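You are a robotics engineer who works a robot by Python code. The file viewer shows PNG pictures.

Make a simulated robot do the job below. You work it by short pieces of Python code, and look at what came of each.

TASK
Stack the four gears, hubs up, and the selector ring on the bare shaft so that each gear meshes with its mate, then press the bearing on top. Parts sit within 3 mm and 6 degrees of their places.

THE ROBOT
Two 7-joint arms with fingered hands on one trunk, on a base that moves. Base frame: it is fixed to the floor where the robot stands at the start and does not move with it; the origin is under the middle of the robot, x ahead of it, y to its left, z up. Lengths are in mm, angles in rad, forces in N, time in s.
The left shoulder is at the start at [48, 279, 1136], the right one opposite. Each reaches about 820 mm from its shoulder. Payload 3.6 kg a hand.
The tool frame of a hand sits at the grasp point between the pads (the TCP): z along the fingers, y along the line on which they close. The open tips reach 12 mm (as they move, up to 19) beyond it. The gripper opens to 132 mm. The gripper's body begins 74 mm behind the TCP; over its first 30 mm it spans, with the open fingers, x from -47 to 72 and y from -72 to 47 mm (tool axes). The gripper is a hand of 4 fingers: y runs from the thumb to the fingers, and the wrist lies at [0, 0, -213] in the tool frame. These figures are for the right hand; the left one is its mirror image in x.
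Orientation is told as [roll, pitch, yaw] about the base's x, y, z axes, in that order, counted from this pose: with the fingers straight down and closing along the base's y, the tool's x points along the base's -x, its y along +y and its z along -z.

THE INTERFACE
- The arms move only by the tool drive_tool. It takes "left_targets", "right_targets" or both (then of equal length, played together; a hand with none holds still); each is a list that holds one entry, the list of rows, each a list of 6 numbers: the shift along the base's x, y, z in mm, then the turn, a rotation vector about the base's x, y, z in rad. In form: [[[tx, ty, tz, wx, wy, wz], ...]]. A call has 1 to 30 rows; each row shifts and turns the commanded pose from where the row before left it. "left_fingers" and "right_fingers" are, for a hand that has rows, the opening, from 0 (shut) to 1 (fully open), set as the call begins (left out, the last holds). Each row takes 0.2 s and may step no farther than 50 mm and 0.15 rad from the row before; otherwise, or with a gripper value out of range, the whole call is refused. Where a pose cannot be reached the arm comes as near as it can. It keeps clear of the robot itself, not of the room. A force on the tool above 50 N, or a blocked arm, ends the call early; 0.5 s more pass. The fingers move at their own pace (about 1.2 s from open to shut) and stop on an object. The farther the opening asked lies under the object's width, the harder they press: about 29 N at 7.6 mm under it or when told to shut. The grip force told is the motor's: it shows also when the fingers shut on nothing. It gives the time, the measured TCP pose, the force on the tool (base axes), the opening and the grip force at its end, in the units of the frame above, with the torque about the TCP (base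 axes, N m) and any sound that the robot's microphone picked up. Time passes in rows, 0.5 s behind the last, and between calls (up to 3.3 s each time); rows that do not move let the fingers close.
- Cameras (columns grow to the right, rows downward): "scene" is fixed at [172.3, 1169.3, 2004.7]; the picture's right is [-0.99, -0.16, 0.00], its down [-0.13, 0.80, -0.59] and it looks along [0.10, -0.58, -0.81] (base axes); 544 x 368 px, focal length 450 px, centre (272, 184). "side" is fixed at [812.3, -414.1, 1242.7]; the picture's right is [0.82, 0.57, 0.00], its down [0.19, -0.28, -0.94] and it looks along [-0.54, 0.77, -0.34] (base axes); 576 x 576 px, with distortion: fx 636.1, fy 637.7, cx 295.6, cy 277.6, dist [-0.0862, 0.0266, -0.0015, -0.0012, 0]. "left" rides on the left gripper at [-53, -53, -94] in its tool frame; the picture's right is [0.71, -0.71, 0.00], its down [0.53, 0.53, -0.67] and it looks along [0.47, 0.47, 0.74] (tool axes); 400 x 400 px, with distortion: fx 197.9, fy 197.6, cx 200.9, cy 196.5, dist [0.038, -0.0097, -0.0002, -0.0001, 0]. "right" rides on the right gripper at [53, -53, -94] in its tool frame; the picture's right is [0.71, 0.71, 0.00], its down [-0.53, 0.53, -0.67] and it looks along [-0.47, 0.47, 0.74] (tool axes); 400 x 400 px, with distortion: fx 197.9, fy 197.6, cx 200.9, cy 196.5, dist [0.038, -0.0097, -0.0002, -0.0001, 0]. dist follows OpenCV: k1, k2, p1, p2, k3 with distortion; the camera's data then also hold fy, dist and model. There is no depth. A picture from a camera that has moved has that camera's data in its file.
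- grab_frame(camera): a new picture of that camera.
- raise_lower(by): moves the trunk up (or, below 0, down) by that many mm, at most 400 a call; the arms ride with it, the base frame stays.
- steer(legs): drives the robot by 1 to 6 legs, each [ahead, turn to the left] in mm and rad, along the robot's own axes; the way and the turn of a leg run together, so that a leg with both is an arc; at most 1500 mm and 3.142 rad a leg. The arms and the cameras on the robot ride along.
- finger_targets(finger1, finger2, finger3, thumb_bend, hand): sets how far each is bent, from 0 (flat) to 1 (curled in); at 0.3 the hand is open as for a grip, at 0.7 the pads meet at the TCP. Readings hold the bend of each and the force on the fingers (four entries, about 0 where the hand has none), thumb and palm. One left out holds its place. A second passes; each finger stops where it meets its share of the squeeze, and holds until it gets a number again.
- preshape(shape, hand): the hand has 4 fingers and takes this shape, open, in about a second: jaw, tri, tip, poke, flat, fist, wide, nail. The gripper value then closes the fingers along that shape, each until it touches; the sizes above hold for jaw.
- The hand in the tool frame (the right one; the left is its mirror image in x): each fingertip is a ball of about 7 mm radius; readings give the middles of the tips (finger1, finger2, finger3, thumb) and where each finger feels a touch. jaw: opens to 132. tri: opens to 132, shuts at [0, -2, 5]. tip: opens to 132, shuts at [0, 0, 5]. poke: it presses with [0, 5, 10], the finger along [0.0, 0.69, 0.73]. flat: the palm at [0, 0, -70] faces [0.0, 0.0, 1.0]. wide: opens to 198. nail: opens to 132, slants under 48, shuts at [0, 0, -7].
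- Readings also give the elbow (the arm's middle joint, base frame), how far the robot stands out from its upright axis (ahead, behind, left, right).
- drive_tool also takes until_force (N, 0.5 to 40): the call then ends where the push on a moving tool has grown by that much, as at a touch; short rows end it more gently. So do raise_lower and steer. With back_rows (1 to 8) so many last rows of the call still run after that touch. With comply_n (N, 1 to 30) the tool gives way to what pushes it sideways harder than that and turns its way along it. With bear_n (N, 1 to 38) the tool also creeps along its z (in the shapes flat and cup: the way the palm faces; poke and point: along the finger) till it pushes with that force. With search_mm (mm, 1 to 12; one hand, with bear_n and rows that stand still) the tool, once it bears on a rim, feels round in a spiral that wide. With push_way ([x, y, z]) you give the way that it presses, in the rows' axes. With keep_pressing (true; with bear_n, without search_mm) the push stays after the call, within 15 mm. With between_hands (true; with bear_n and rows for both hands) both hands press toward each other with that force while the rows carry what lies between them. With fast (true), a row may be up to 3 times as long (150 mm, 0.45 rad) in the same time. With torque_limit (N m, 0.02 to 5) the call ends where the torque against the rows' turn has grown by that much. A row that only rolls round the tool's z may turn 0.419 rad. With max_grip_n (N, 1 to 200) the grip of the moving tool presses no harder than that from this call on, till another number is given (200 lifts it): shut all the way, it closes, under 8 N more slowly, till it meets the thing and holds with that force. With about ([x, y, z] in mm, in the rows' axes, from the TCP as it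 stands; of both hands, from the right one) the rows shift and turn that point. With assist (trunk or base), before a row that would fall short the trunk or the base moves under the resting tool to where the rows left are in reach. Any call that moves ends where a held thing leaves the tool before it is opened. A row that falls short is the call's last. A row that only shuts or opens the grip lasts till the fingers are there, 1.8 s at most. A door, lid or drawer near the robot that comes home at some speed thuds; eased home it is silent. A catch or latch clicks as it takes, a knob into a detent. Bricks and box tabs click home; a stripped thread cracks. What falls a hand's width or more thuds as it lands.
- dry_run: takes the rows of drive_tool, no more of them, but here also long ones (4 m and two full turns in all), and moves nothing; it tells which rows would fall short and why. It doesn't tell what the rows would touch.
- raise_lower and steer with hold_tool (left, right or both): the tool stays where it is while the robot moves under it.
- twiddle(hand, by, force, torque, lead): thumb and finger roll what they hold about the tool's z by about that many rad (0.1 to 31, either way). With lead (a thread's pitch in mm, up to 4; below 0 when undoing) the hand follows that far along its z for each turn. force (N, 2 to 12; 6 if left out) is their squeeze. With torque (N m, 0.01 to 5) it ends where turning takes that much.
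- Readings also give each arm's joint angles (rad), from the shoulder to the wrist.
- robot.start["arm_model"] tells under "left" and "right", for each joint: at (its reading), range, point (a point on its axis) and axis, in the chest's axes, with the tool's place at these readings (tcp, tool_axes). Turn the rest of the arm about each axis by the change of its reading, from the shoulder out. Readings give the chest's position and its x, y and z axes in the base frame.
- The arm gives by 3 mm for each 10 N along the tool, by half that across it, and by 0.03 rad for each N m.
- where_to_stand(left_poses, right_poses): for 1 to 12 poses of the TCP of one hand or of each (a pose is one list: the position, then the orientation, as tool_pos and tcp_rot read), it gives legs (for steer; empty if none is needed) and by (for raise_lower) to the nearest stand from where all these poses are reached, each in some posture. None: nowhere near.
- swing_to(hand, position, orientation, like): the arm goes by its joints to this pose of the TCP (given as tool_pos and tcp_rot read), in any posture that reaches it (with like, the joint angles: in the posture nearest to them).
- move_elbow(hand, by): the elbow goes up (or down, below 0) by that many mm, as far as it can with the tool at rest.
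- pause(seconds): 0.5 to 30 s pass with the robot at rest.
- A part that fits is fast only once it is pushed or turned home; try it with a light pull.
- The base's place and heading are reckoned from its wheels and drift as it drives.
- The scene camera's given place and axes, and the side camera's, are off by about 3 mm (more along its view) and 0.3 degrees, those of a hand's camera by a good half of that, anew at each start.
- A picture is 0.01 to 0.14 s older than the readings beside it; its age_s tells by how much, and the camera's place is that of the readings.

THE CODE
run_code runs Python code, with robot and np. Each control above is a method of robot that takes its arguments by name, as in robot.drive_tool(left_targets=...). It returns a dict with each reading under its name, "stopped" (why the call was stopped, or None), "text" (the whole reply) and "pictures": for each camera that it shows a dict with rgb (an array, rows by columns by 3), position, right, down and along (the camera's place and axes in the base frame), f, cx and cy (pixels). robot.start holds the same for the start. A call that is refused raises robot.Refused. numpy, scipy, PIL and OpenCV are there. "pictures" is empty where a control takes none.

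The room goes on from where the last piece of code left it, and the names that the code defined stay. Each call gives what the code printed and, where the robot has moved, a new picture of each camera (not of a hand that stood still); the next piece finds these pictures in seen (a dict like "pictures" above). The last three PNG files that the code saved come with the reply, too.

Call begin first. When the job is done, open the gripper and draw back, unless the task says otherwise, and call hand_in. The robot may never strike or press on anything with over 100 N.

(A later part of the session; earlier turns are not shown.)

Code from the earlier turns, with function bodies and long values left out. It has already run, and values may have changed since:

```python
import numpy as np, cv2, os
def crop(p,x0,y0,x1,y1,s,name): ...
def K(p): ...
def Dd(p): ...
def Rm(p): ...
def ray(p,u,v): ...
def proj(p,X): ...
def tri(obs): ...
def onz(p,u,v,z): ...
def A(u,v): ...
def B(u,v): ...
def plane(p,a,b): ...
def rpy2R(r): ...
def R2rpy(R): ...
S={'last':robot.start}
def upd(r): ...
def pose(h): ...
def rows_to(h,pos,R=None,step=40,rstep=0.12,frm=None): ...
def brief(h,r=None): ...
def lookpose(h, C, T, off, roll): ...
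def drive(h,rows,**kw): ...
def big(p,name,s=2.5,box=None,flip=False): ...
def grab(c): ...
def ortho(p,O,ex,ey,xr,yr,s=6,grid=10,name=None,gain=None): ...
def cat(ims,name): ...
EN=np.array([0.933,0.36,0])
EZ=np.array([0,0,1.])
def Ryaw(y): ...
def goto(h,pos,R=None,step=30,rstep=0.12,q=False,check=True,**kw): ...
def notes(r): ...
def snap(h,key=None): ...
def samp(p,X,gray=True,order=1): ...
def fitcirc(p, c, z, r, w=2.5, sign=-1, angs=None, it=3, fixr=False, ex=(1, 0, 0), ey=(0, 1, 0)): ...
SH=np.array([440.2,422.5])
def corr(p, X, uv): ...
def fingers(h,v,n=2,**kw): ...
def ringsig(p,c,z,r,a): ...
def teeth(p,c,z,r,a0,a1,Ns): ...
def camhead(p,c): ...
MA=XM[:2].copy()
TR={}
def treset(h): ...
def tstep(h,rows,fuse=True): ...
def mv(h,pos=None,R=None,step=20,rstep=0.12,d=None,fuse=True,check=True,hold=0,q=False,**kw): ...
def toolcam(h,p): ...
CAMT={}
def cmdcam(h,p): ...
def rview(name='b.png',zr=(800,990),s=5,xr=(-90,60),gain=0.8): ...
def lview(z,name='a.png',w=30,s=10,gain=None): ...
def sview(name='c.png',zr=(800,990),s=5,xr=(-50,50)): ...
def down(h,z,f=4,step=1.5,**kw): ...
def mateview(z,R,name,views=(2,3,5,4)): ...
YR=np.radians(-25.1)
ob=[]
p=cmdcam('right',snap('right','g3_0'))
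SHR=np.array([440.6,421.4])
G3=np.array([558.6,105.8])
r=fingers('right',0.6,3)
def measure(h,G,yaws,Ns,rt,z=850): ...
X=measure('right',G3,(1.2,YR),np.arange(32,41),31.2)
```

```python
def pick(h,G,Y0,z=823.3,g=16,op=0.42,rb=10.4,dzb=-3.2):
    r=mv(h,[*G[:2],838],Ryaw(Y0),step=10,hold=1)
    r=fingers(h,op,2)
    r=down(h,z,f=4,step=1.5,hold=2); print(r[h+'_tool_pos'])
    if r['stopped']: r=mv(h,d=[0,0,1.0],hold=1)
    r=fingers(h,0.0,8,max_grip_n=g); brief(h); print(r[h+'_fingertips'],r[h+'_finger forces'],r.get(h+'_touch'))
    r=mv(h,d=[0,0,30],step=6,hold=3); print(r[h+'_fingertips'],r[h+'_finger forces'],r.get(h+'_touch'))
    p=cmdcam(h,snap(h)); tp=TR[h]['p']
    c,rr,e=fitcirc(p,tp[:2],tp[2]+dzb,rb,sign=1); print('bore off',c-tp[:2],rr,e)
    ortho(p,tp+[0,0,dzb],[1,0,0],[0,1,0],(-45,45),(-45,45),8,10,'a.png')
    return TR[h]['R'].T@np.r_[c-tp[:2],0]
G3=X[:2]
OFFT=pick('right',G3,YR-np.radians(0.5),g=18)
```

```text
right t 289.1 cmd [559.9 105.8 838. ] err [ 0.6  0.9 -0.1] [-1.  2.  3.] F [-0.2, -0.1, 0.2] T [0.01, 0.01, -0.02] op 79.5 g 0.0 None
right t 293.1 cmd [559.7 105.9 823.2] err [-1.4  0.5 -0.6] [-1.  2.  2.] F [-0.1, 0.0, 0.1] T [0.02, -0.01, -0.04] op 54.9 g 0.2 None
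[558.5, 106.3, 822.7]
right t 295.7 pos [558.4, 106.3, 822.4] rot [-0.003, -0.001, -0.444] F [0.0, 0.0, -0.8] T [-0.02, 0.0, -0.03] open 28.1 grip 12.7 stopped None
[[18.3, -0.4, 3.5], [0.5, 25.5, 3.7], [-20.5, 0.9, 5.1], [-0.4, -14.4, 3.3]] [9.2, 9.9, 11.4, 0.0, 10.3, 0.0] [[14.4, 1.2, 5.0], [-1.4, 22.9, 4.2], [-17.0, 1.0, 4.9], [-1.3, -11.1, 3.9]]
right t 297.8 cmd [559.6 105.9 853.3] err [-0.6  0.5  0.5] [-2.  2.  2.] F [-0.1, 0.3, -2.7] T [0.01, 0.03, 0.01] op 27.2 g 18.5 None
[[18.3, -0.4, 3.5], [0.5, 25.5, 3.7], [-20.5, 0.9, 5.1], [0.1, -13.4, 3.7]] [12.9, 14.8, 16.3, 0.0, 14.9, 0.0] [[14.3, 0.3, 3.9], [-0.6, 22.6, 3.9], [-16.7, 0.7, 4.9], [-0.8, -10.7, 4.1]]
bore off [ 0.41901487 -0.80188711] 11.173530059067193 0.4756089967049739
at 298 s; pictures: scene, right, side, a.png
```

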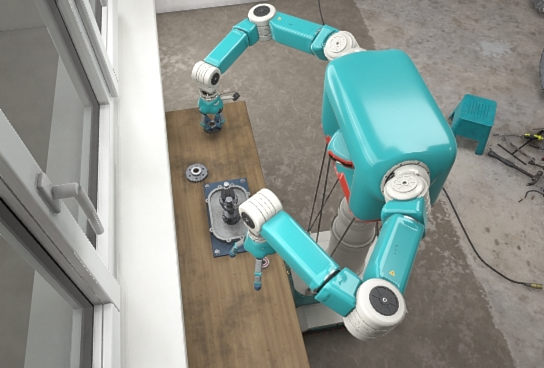

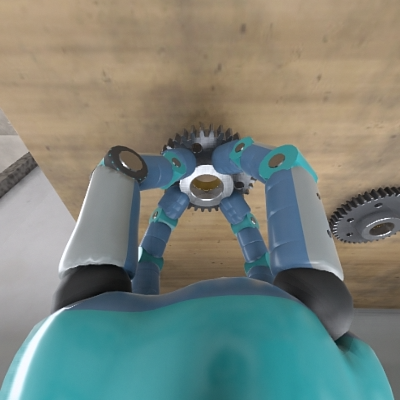

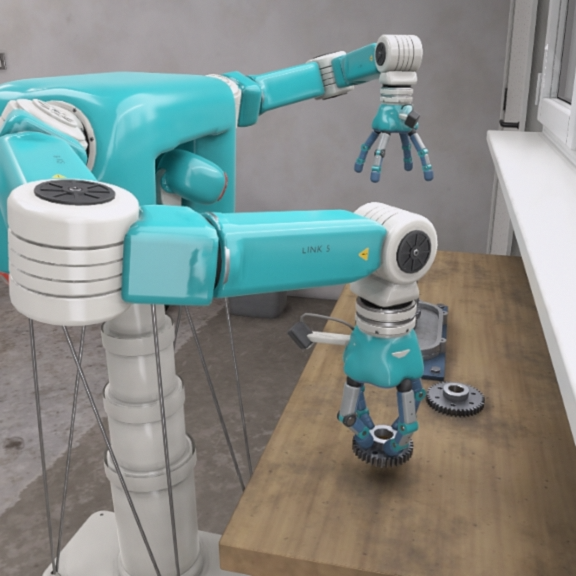

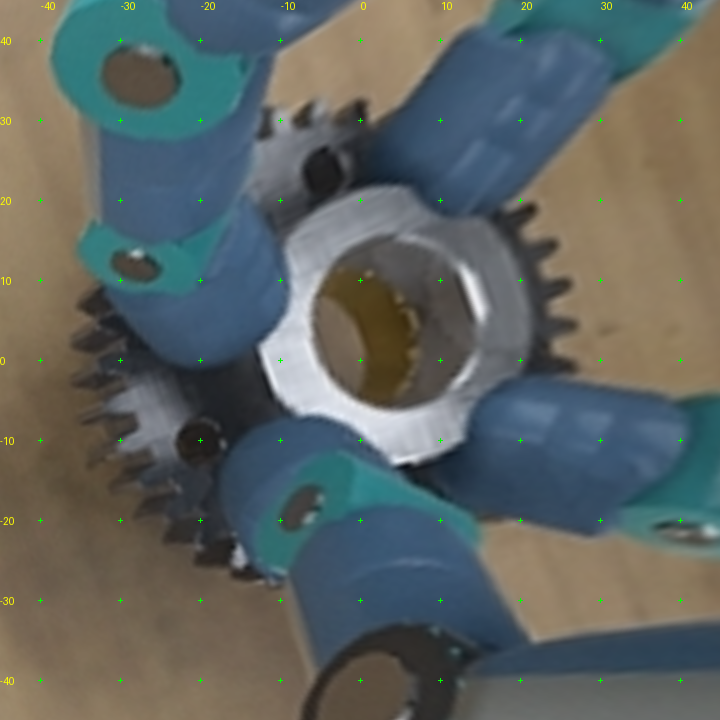

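```python
r=mv('right',d=[0,0,-22],step=6)
r=down('right',820,f=3,step=0.8,hold=2); print(r['right_tool_pos'])
r=fingers('right',0.5,5); print(r['right_fingertips'])
r=mv('right',d=[0,0,27],step=8,hold=2)
p=cmdcam('right',snap('right'))
c,rr,e=fitcirc(p,G3+[4,4.5],820.3,10.4,sign=1,w=3); print(c,rr,e)
X=measure('right',c,(0.6,YR),np.array([36]),31.2)
```

```text
right t 299.1 cmd [559.6 105.9 831.2] err [-0.5 -0.3 -0.4] [-2.  2.  2.] F [0.7, -0.5, -3.4] T [-0.01, 0.01, -0.01] op 27.2 g 18.6 None
right t 302.7 cmd [559.6 106.1 823. ] err [0. 0. 0.] [0. 0. 0.] F [0.7, 0.9, -0.1] T [-0.02, -0.03, -0.03] op 27.0 g 18.4 stopped in row 16 (right hand): the force on the tool changed by as much as was asked; the commanded pose now lies on the row's line, as far along as the tool got
  >> stopped in row 16 (right hand): the force on the tool changed by as much as was asked; the commanded pose now lies on the row's line, as far along as the tool got
[559.6, 106.1, 823.0]
[[39.8, 0.2, 5.9], [-0.1, 40.7, 5.2], [-39.5, 0.5, 5.1], [0.4, -38.9, 4.7]]
right t 306.3 cmd [559.6 105.9 850. ] err [ 0.3 -0.1  0.4] [-1.  1.  2.] F [-0.6, 0.5, -0.5] T [0.02, -0.01, 0.0] op 66.1 g 0.1 None
[563.44436233 110.89667745] 10.600812708251883 0.10299691709219783
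right t 308.3 cmd [563.5 110.9 849.8] err [ 0.4  0.1 -1.5] [-1. -4.  3.] F [0.3, 0.1, 0.4] T [0.01, 0.01, -0.03] op 66.1 g 0.1 None
[563.92 110.86] 10.72 0.09 [array([36. , 12.1, -4.8]), array([36. , 14.3, -4.9])]
right t 310.4 cmd [563.5 110.9 849.9] err [ 0.1  0.2 -1.2] [-4. -2.  2.] F [-0.5, 0.1, -0.4] T [-0.01, 0.02, -0.05] op 66.1 g 0.2 None
[563.84 110.73] 10.62 0.1 [array([36. , 19.4,  4.8]), array([36. , 20.9,  4.8])]
[563.87222772 110.77781412 820.33319259] [array([ 0. , -0.1]), array([0. , 0.1])]
at 310 s; pictures: scene, right, side
```

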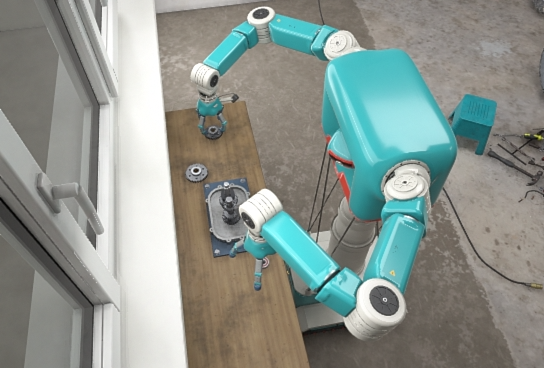

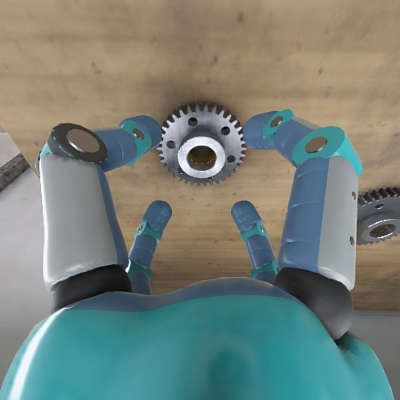

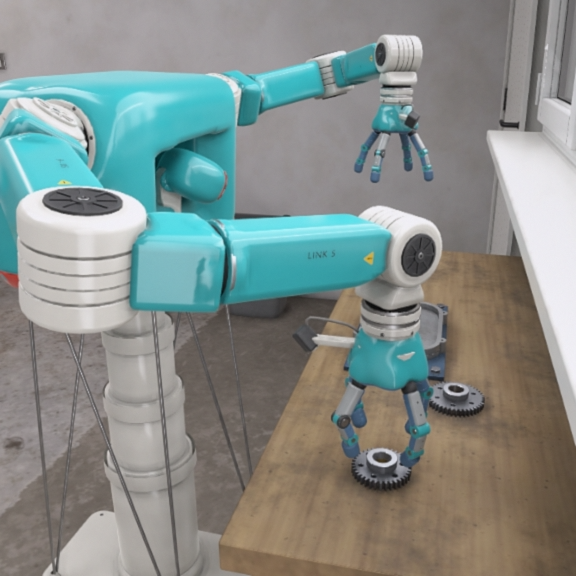

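```python
G3=X[:2]
OFFT=pick('right',G3,YR-np.radians(0.4),z=824.3,g=18,op=0.31,dzb=-4.0)
```

```text
right t 311.3 cmd [563.9 110.9 837.8] err [ 0.   0.6 -1.3] [-4. -0.  3.] F [-0.1, 0.4, -0.7] T [-0.01, -0.01, 0.0] op 66.1 g 0.1 None
right t 315.0 cmd [563.8 110.7 824.3] err [-0.7 -1.2  0.2] [-4. -0.  3.] F [-0.7, -0.3, 0.1] T [0.0, 0.01, 0.01] op 42.2 g 0.0 None
[563.2, 109.7, 824.5]
right t 317.2 pos [564.1, 111.0, 822.8] rot [-0.006, -0.002, -0.442] F [-0.2, 0.2, 0.3] T [-0.01, -0.01, -0.01] open 31.7 grip 17.5 stopped None
[[21.1, 0.6, 4.3], [-0.4, 21.0, 4.3], [-20.6, -0.3, 3.3], [-0.3, -20.1, 3.4]] [14.2, 14.3, 14.2, 0.0, 15.3, 0.0] [[17.1, -1.1, 3.9], [1.2, 16.6, 3.2], [-16.4, 1.5, 3.7], [-0.5, -17.6, 3.9]]
right t 318.9 cmd [563.9 110.7 854.2] err [ 1.  -0.4 -0.9] [-5.  1.  2.] F [0.1, -0.1, -2.2] T [0.01, 0.0, 0.0] op 31.7 g 17.7 None
[[21.1, 0.6, 4.3], [-0.4, 21.0, 4.3], [-20.6, -0.3, 3.3], [-0.3, -20.1, 3.4]] [14.0, 14.6, 14.3, 0.0, 15.1, 0.0] [[17.1, -0.3, 4.5], [1.3, 17.4, 3.3], [-17.0, 0.7, 4.1], [-1.0, -16.8, 3.9]]
bore off [-0.02159528 -0.05915782] 10.705446965720673 0.13172309895028356
at 319 s; pictures: scene, right, side, a.png
```

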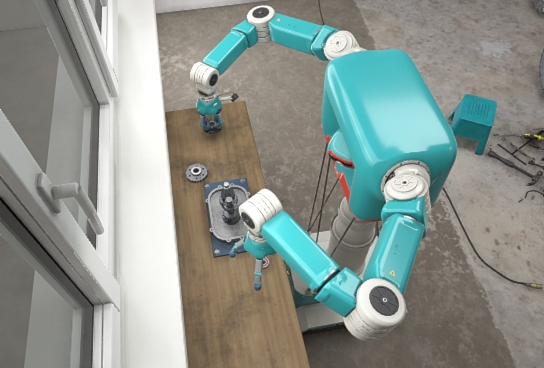

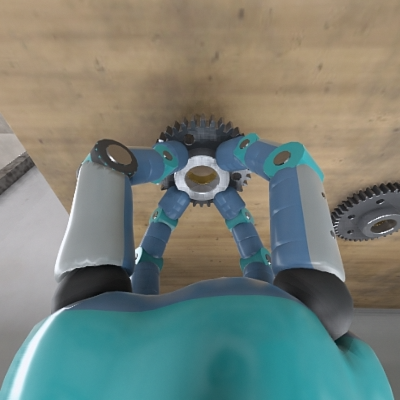

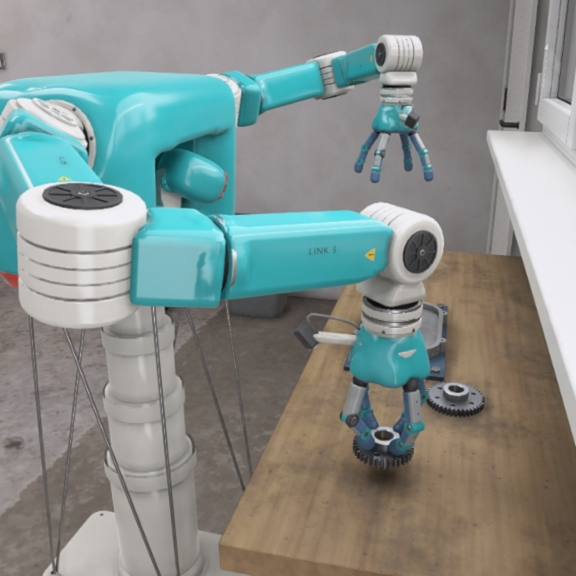

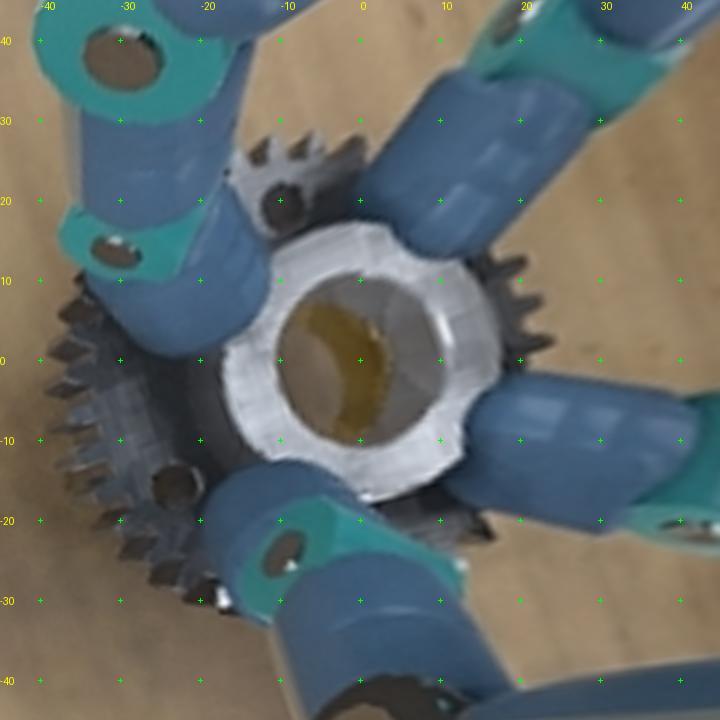

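```python
r=mv('right',[*G3,1000],None,step=20)
r=mv('right',[*SHR,1000],Ryaw(YR),step=20)
r=mv('right',[*SHR,967],Ryaw(YR),step=8,hold=3)
I1=sview(None)
r=down('right',936,f=4.5,fuse=False,hold=2); print(r['right_tool_pos'])
cat([I1,sview(None)],'b.png')
def hview(h,z,name='a.png',w=45,s=8,gain=None):
    p=cmdcam(h,snap(h)); return p,ortho(p,[*SHR,z],[1,0,0],[0,1,0],(-w,w),(-w,w),s,10,name,gain)
p,I=hview('right',TR['right']['p'][2]-4)
```

```text
right t 321.5 cmd [564.1 110.8 999.7] err [ 1.7  0.  -2.6] [-3. -0.  2.] F [-0.1, 0.0, -2.4] T [-0.01, 0.0, 0.01] op 31.7 g 17.9 None
right t 326.1 cmd [440.7 421.6 999.5] err [ 0.6  1.3 -4.1] [ 2.  5. -3.] F [0.8, 0.2, -1.8] T [0.02, 0.01, -0.04] op 31.4 g 17.9 None
right t 328.2 cmd [440.6 421.4 967. ] err [ 0.4  0.3 -0.1] [ 2.  5. -3.] F [0.6, -0.1, -2.9] T [-0.02, -0.02, 0.0] op 31.4 g 18.0 None
right t 333.3 cmd [440.6 421.4 936. ] err [-0.   1.5 -2.1] [ 2.  4. -3.] F [-0.5, -0.9, -2.3] T [-0.02, 0.02, 0.02] op 31.6 g 18.1 None
[440.6, 422.9, 933.9]
at 333 s; pictures: scene, right, side, b.png, a.png
```

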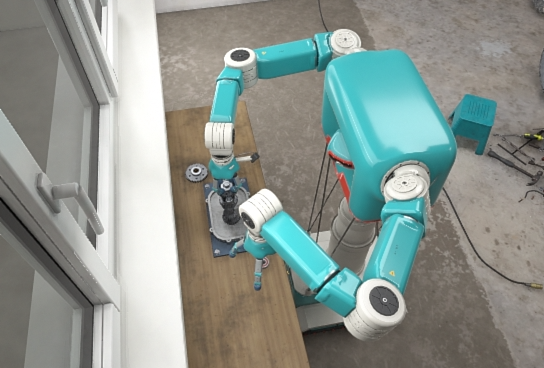

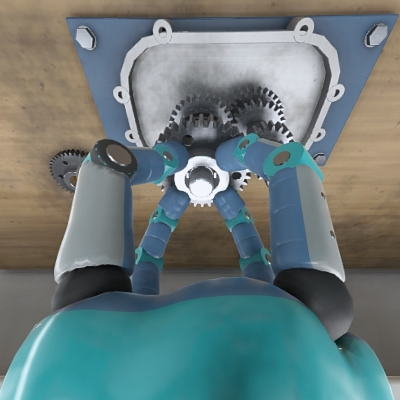

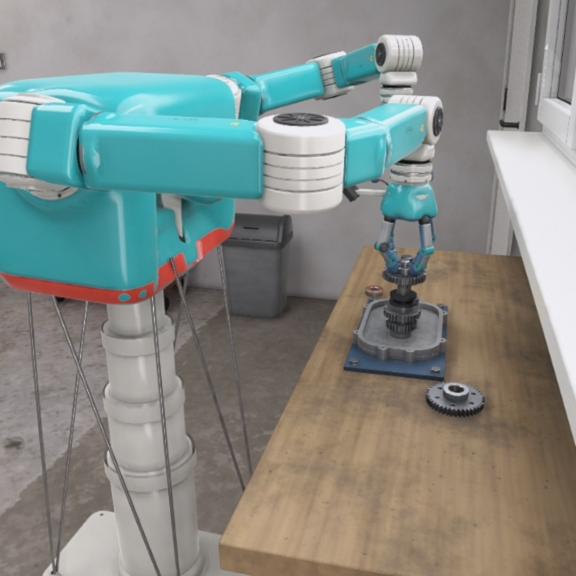

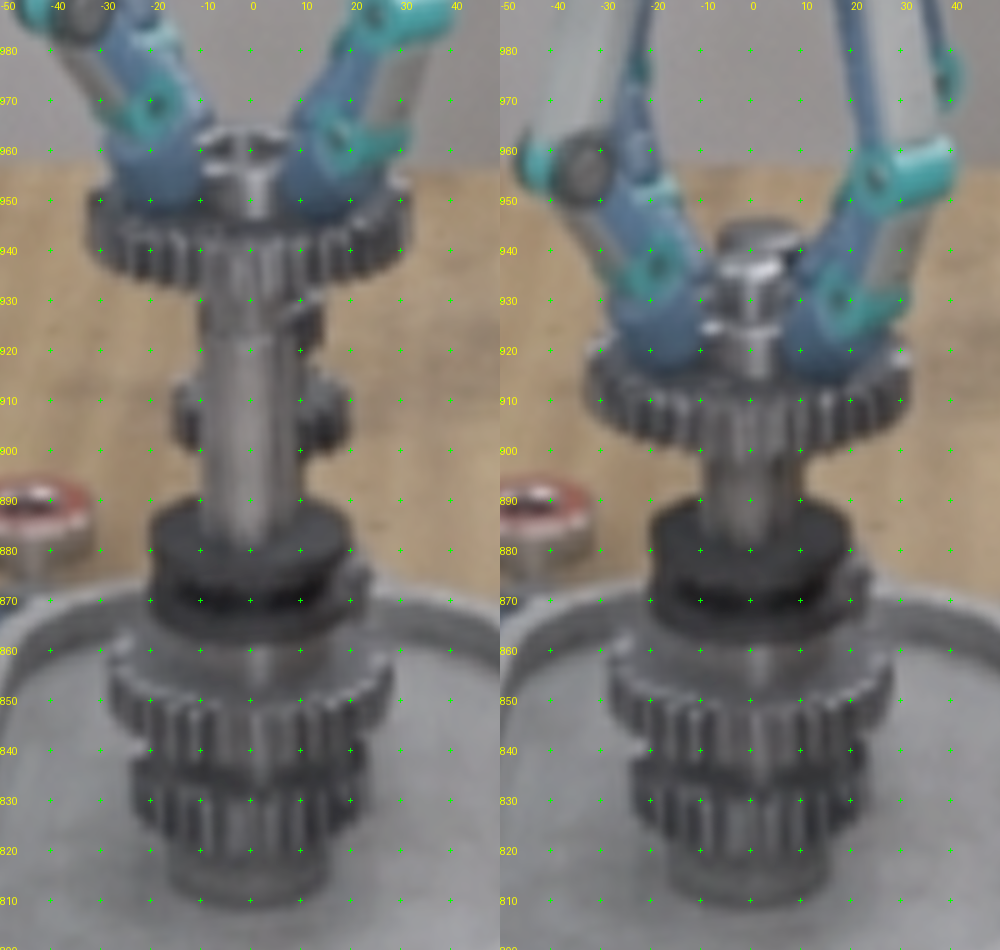

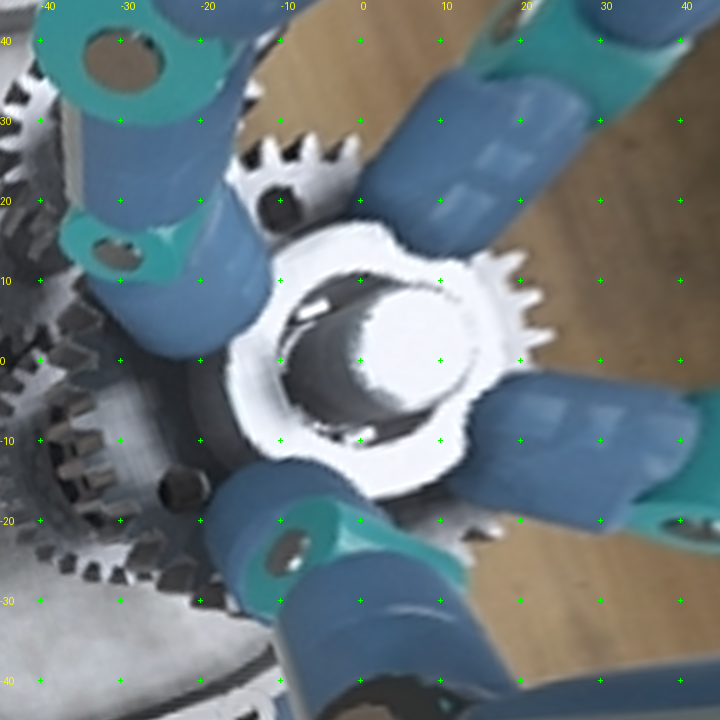

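```python
r=down('right',921,f=4.5,step=1.5,fuse=False,hold=2)
if not r['stopped']:
    r=down('right',903,f=4.5,step=0.8,fuse=False,hold=2)
print(r['right_tool_pos'],r['right_finger forces'])
sview('b.png'); p,I=hview('right',892.5,w=60,s=7,gain=0.7)
```

```text
right t 336.2 cmd [440.6 421.4 921. ] err [-0.4  0.1 -0.1] [ 2.  4. -3.] F [-1.8, -2.0, -1.1] T [-0.02, 0.03, -0.02] op 31.6 g 18.1 None
right t 340.4 cmd [440.6 422.  909. ] err [0. 0. 0.] [0. 0. 0.] F [-0.8, -0.8, 1.8] T [-0.04, -0.04, 0.01] op 31.7 g 18.5 stopped in row 18 (right hand): the force on the tool changed by as much as was asked; the commanded pose now lies on the row's line, as far along as the tool got
  >> stopped in row 18 (right hand): the force on the tool changed by as much as was asked; the commanded pose now lies on the row's line, as far along as the tool got
[440.6, 422.0, 909.0] [14.8, 15.6, 14.8, 0.0, 16.5, 0.0]
at 340 s; pictures: scene, right, side, b.png, a.png
```

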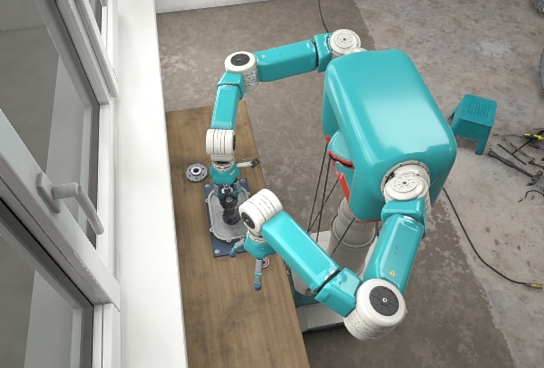

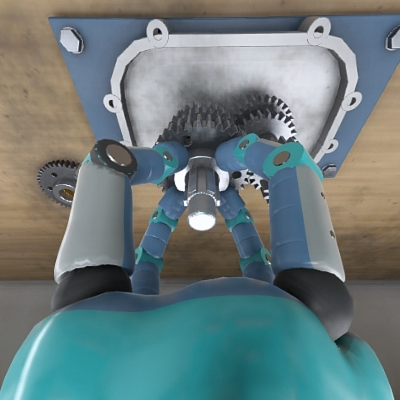

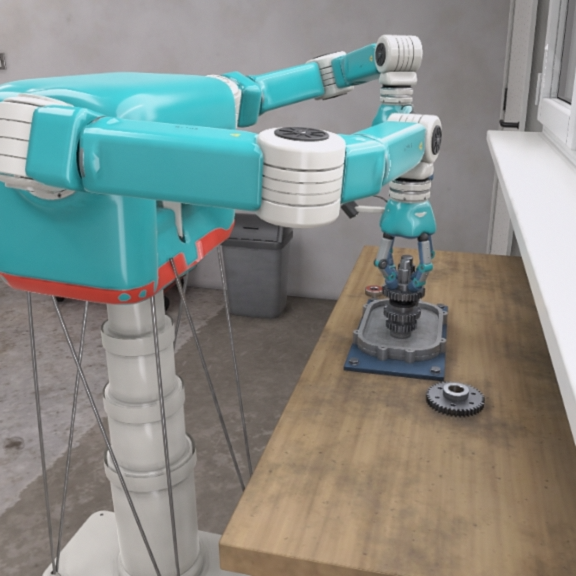

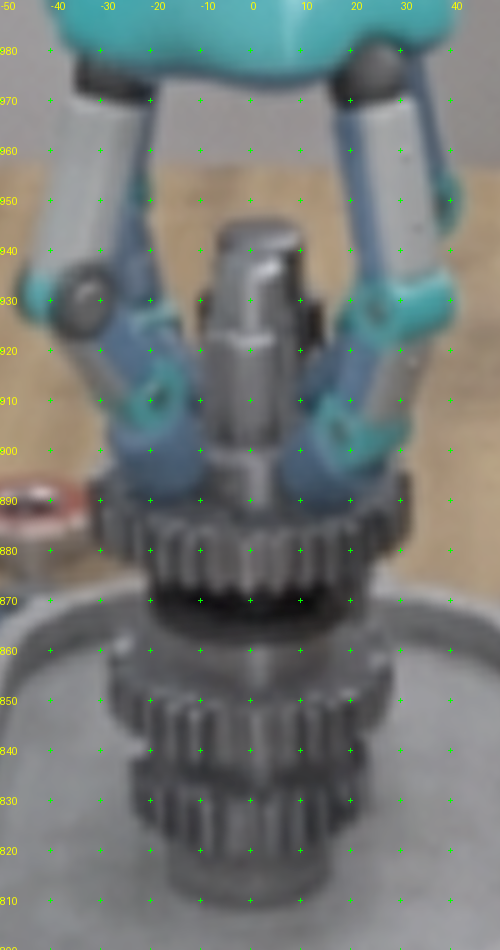

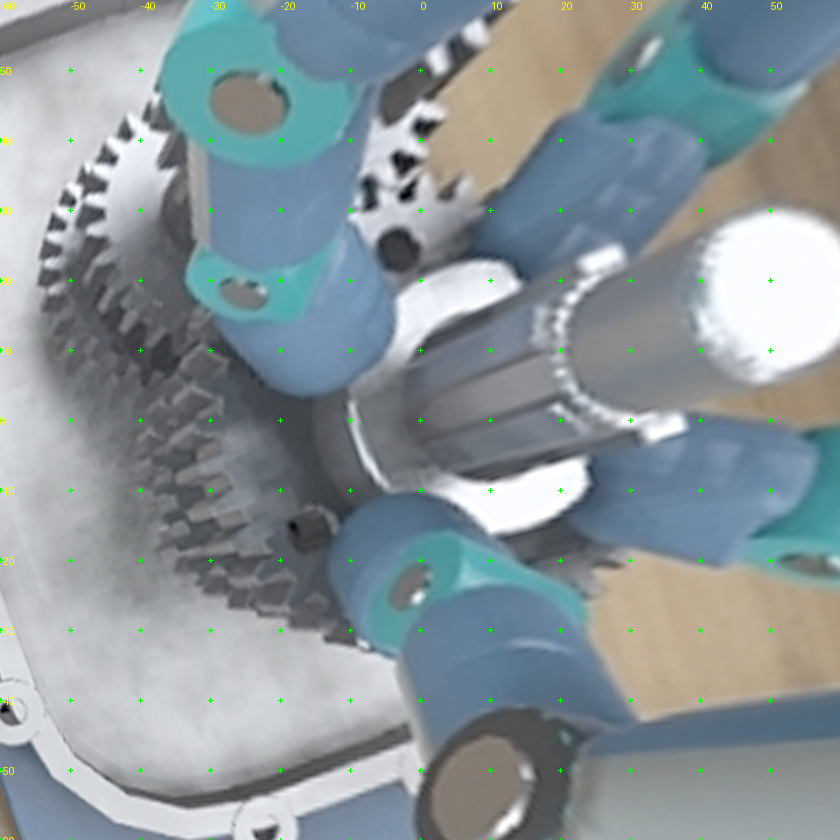

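```python
r=fingers('right',0.32,4); brief('right')
r=mv('right',[440.4,421.1,960],None,step=8,hold=2)
r=fingers('right',1.0,5)
p,I=hview('right',892.7,w=70,s=6,gain=0.8); sview('b.png')
c,rr,e=fitcirc(p,SH,937.2,6.6); cm,rr,e=fitcirc(p,MA,927.5,8.5); print(c,cm,np.degrees(np.arctan2(*(cm-c)[::-1])))
N,A_,ph=teeth(p,cm,913.7,13,-125,-15,np.array([14])); pit=360/N; print(A_,round((ph+70.1+pit/2)%pit-pit/2,1))
r=mv('right',[440.4,421.1,1000],None,step=20,right_fingers=0.6)
G4=np.array([575.,283.])
r=mv('right',[*G4,1000],None,step=20)
r=mv('right',[*G4,865],None,step=12,hold=2)
p=cmdcam('right',snap('right','g4_0'))
ortho(p,[*G4,820],[1,0,0],[0,1,0],(-55,55),(-55,55),6,10,'c.png')
```

```text
right t 341.9 pos [442.7, 421.1, 907.3] rot [0.002, 0.005, -0.441] F [-0.4, 0.1, -0.1] T [0.04, 0.03, 0.02] open 40.5 grip 0.2 stopped None
right t 343.8 cmd [440.4 421.2 959.9] err [ 0.2  0.8 -0.6] [ 4.  3. -3.] F [0.2, -0.4, -0.8] T [-0.01, -0.01, -0.03] op 41.2 g 0.0 None
[441.22192976 420.97765406] [423.63867694 468.71991286] 110.21851865787615
18.839302444490517 -0.7
right t 346.9 cmd [ 440.4  421.2 1000. ] err [ 0.2  1.  -0.4] [ 3.  3. -2.] F [0.5, -0.1, -1.1] T [0.01, -0.01, -0.02] op 89.6 g 4.8 None
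right t 349.6 cmd [574.8 283.2 999.8] err [-1.3  1.6 -1.8] [ 3.  3. -2.] F [-0.3, -0.2, 0.6] T [0.02, -0.02, 0.0] op 78.7 g 0.2 None
right t 352.5 cmd [575.2 283.1 865. ] err [ 1.6  0.9 -0.1] [ 1.  3. -2.] F [0.3, -0.3, 0.7] T [0.02, 0.0, 0.01] op 78.7 g 0.0 None
at 353 s; pictures: scene, right, side, a.png, b.png, c.png
```

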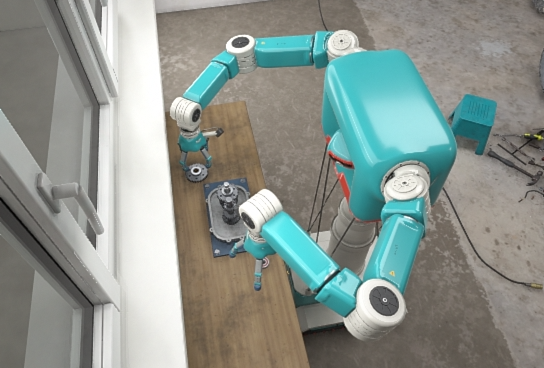

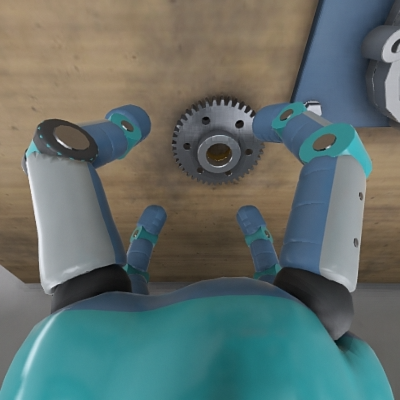

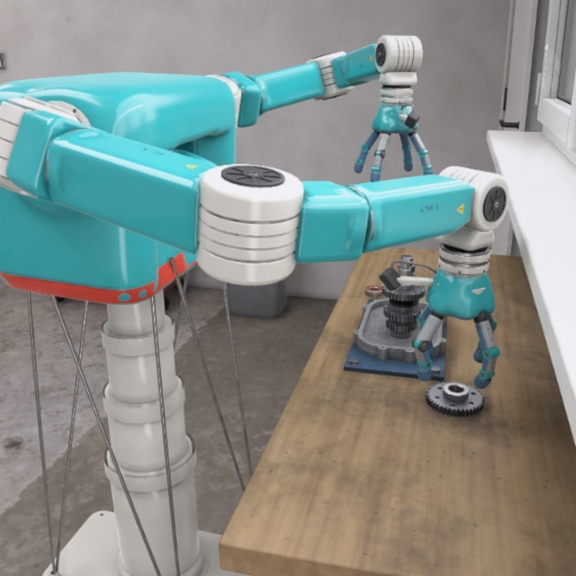

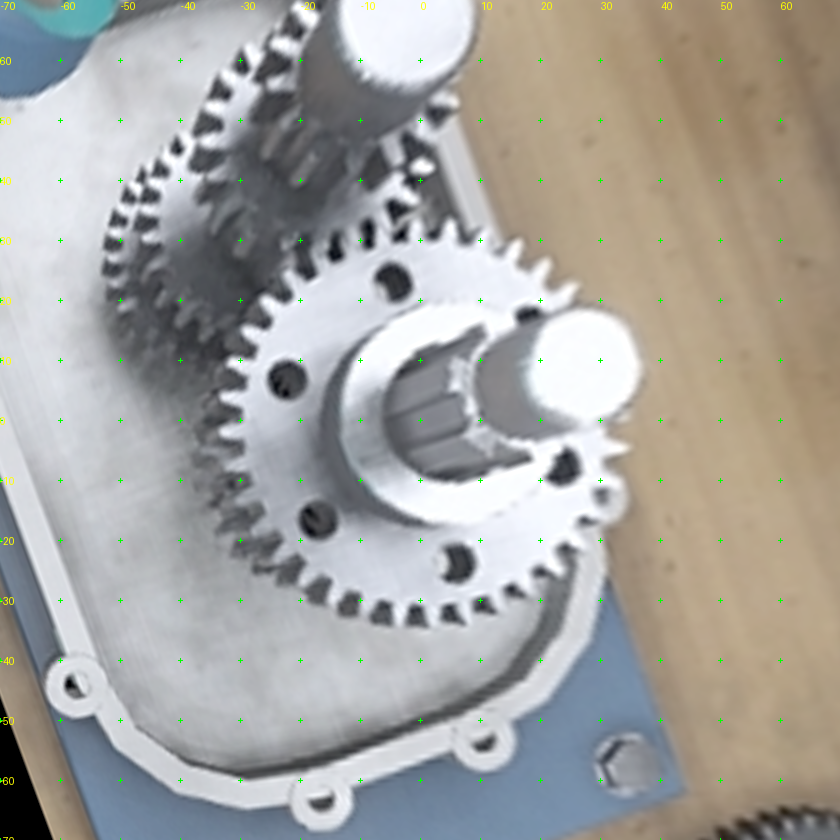

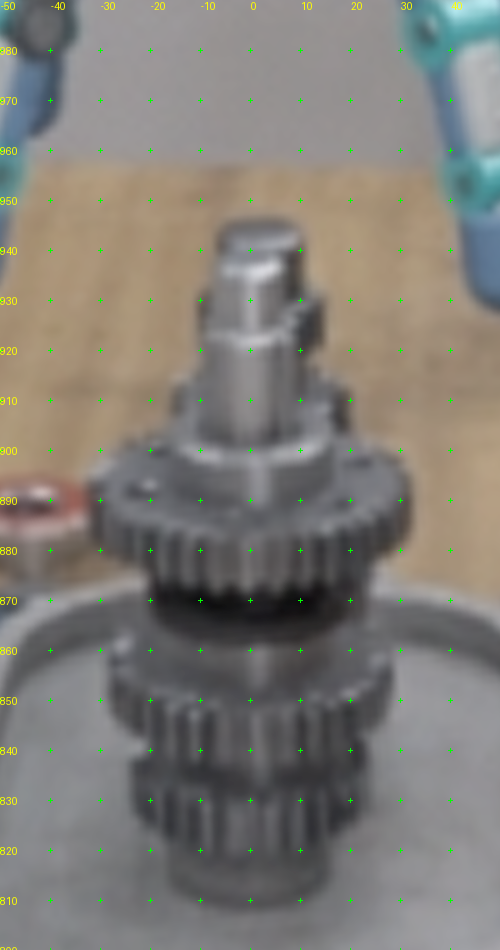

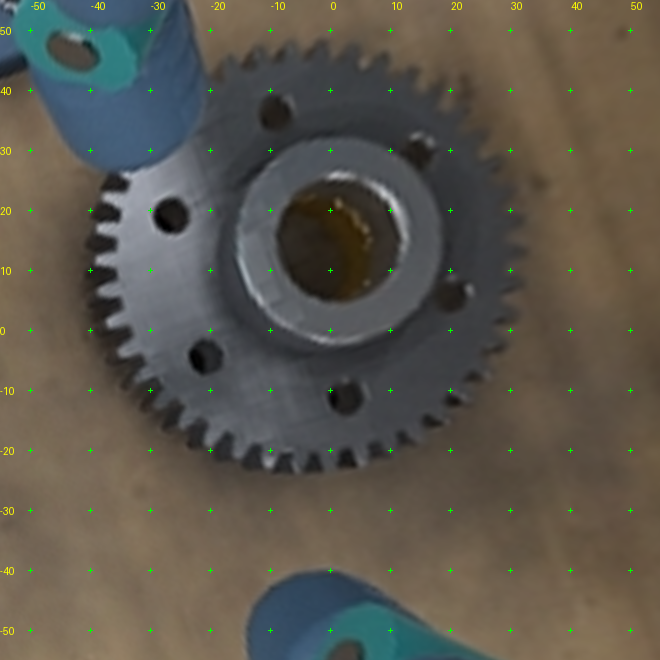

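```python
s=grab('side'); sc=grab('scene')
# side camera shifted into the present (drifted) frame
s2=dict(s); s2['position']=s['position']+[10.4,-6,0]; s2=corr(s2,[*SH,937.2],(405,260.3))
W=TR['right']['p']+[0,0,213]
print(proj(s2,W),proj(s2,[[650.4,294,1028],[630,347,1028],[670,243,1028]]))
O=np.r_[W[:2],0]
ortho(s2,O,EN,EZ,(-60,120),(950,1150),5,10,'a.png')
big(sc,'b.png',6,(140,80,240,200))
print(S['last']['right_elbow'])
```

```text
[[465.60812535 197.55229472]] [[527.84149397 247.70732318]
 [523.22885373 234.16253825]
 [532.90089872 262.71202872]]
[459.8, 19.2, 1090.4]
at 353 s; pictures: a.png, b.png
```

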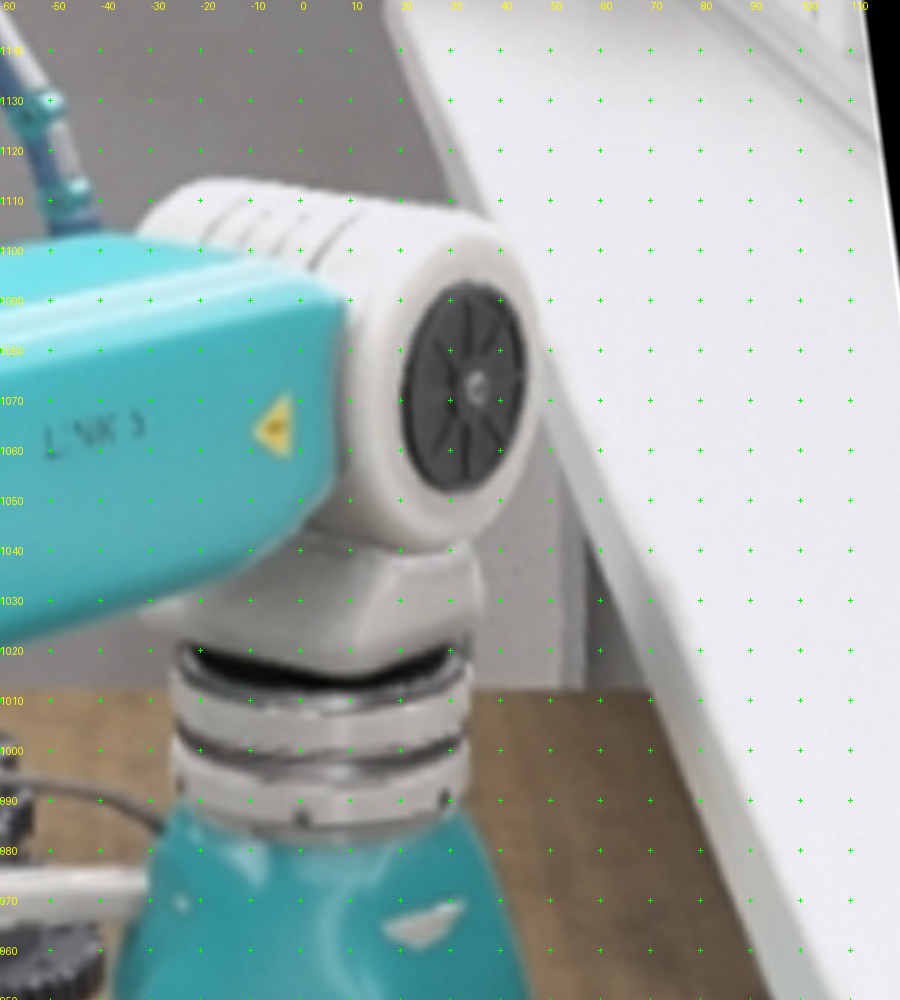

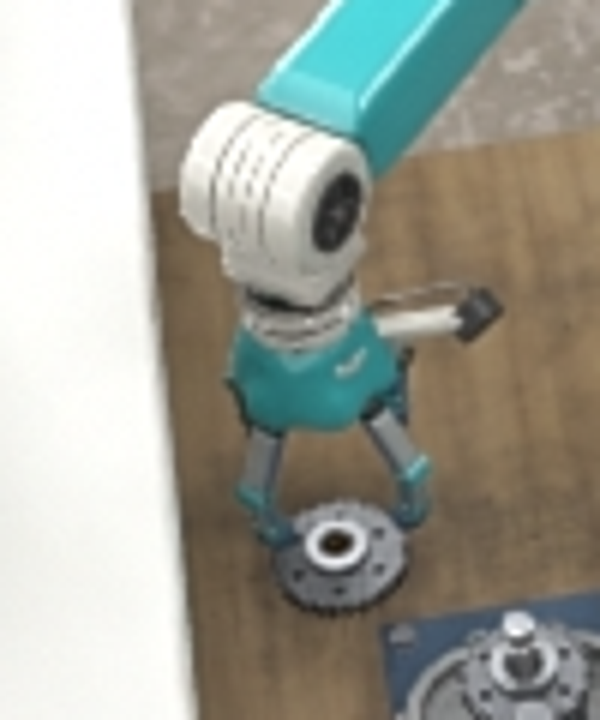

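```python
G4=np.array([576.7,298.2])
X=measure('right',G4,(0.3,YR),np.arange(38,47),36.6,z=855)
```

```text
right t 354.2 cmd [576.8 298.3 854.9] err [ 0.4  0.7 -0.4] [ 4. -5.  5.] F [0.0, -0.3, -0.5] T [-0.03, -0.02, -0.01] op 78.7 g 0.1 None
[577.18 298.34] 10.43 0.1 [array([42. , 11.7,  0.8]), array([42. , 13.4,  0.9])]
right t 355.9 cmd [576.7 298.4 855. ] err [0.3 1.3 0.2] [-1. -0.  2.] F [-0.5, 0.8, -0.1] T [-0.01, -0.02, 0.01] op 78.7 g 0.0 None
[577.03 298.07] 10.28 0.01 [array([42. , 11.2,  1. ]), array([42. , 11.7,  1. ])]
[577.00734966 298.10418777 820.55541738] [array([ 0.1, -0.2]), array([0.1, 0.2])]
at 356 s; pictures: scene, right, side
```

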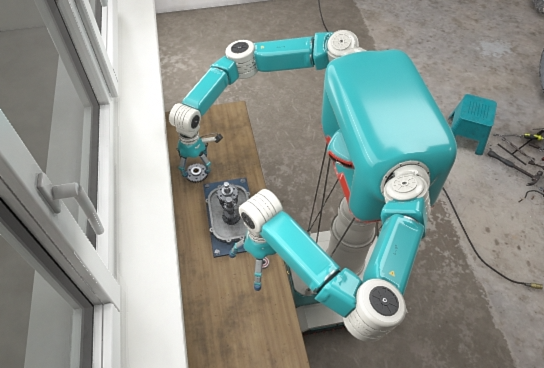

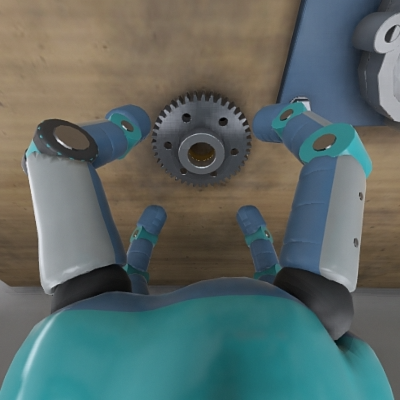

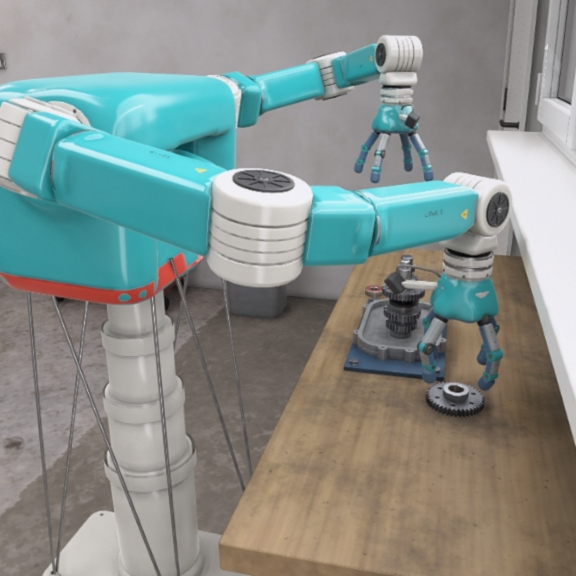

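```python
G4=X[:2]
OFFT=pick('right',G4,YR-np.radians(2.2),z=824.3,g=20,op=0.31,dzb=-4.0)
```

```text
right t 356.9 cmd [577.  297.9 838. ] err [-0.4 -1.8 -0.1] [-1. -8.  2.] F [0.7, -0.7, 0.1] T [-0.01, 0.0, -0.01] op 78.7 g 0.0 None
right t 361.1 cmd [577.1 298.  824.4] err [0.8 0.7 0.6] [-2. -6.  4.] F [-0.9, -1.0, -0.5] T [0.01, 0.03, -0.02] op 40.6 g 0.1 None
[577.8, 298.6, 824.9]
right t 363.3 pos [577.9, 298.7, 824.4] rot [0.002, -0.005, -0.474] F [0.3, -0.8, 0.4] T [-0.05, 0.0, 0.04] open 29.8 grip 14.0 stopped None
[[20.2, 0.2, 4.8], [-0.9, 20.9, 5.3], [-20.9, 1.0, 3.6], [0.3, -18.5, 4.2]] [11.9, 12.5, 12.2, 0.0, 11.7, 0.0] [[15.6, 0.1, 5.6], [0.1, 17.8, 4.7], [-17.1, -0.2, 4.5], [-0.1, -14.9, 4.3]]
right t 365.0 cmd [577.1 298.  854.5] err [0.6 0.1 1.1] [-2. -3.  2.] F [0.4, 1.6, -2.3] T [-0.04, 0.03, -0.02] op 29.2 g 19.8 None
[[18.8, 0.3, 4.2], [-0.9, 20.9, 5.3], [-20.9, 1.0, 3.6], [0.3, -18.5, 4.2]] [17.0, 17.8, 17.5, 0.0, 16.7, 0.0] [[16.1, -0.2, 4.2], [0.0, 17.7, 4.9], [-16.9, 0.1, 4.0], [0.9, -14.9, 3.9]]
bore off [1.0539729  0.33174757] 10.248521097260387 0.11114679552321505
at 365 s; pictures: scene, right, side, a.png
```

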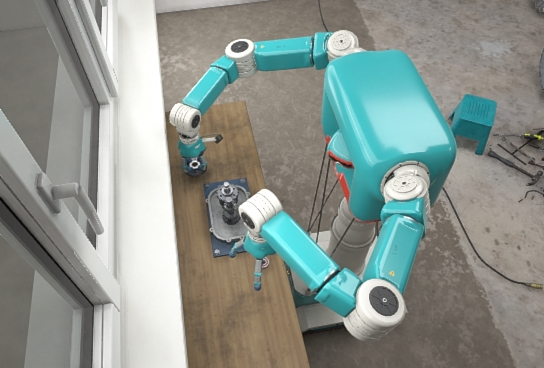

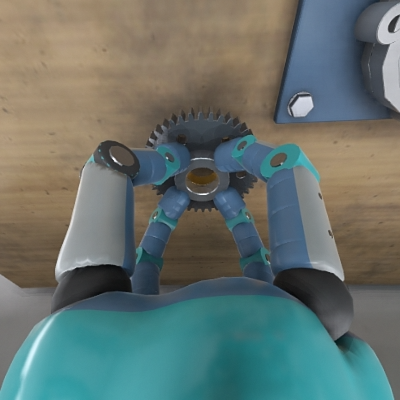

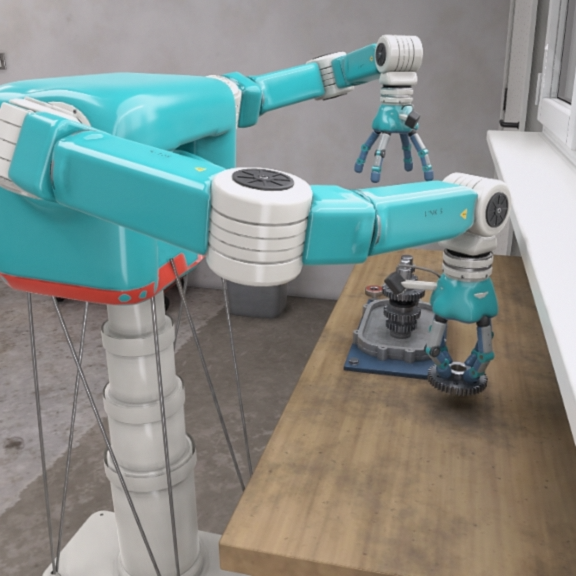

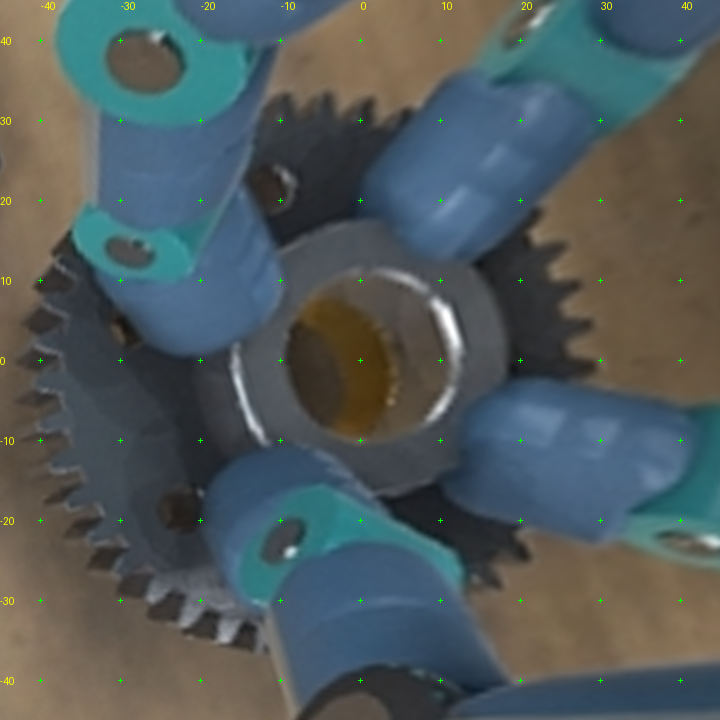

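```python
PT=SHR-[1.2,0.6]-[0.2,0.3]
r=mv('right',[565,290,900],None,step=15)
r=mv('right',[550,290,1000],None,step=20)
r=mv('right',[*PT,1000],Ryaw(YR),step=20)
r=mv('right',[*PT,968],Ryaw(YR),step=8,hold=3)
I1=sview(None)
r=down('right',942,f=4.5,step=1.2,fuse=False,hold=2); print(r['right_tool_pos'])
cat([I1,sview(None)],'b.png')
p,I=hview('right',TR['right']['p'][2]-15,w=60,s=7)
```

```text
right t 367.0 cmd [564.8 290.1 900.1] err [-1.8  0.7  0.5] [-2. -2.  1.] F [-0.9, -0.3, -2.9] T [0.01, 0.04, 0.02] op 29.2 g 20.4 None
right t 368.7 cmd [549.7 290.1 999.9] err [-2.3  1.1 -1. ] [-0. -6.  3.] F [-0.4, 0.9, -2.6] T [-0.02, -0.03, 0.01] op 29.2 g 19.9 None
right t 371.8 cmd [439.5 420.6 999.7] err [ 2.2  1.1 -2.3] [4. 1. 2.] F [0.2, 0.7, -3.7] T [-0.01, -0.02, -0.01] op 29.2 g 19.9 None
right t 373.7 cmd [439.4 420.4 967.6] err [ 1.4 -0.8 -3.2] [ 2.  1. -1.] F [0.2, -0.4, -3.5] T [0.03, -0.02, -0.01] op 29.2 g 20.1 None
right t 379.0 cmd [439.4 420.4 942. ] err [ 0.3 -0.4  0.6] [ 2.  1. -1.] F [-0.5, -1.2, -2.8] T [0.01, 0.02, -0.01] op 29.2 g 20.6 None
[439.7, 420.0, 942.6]
at 379 s; pictures: scene, right, side, b.png, a.png
```

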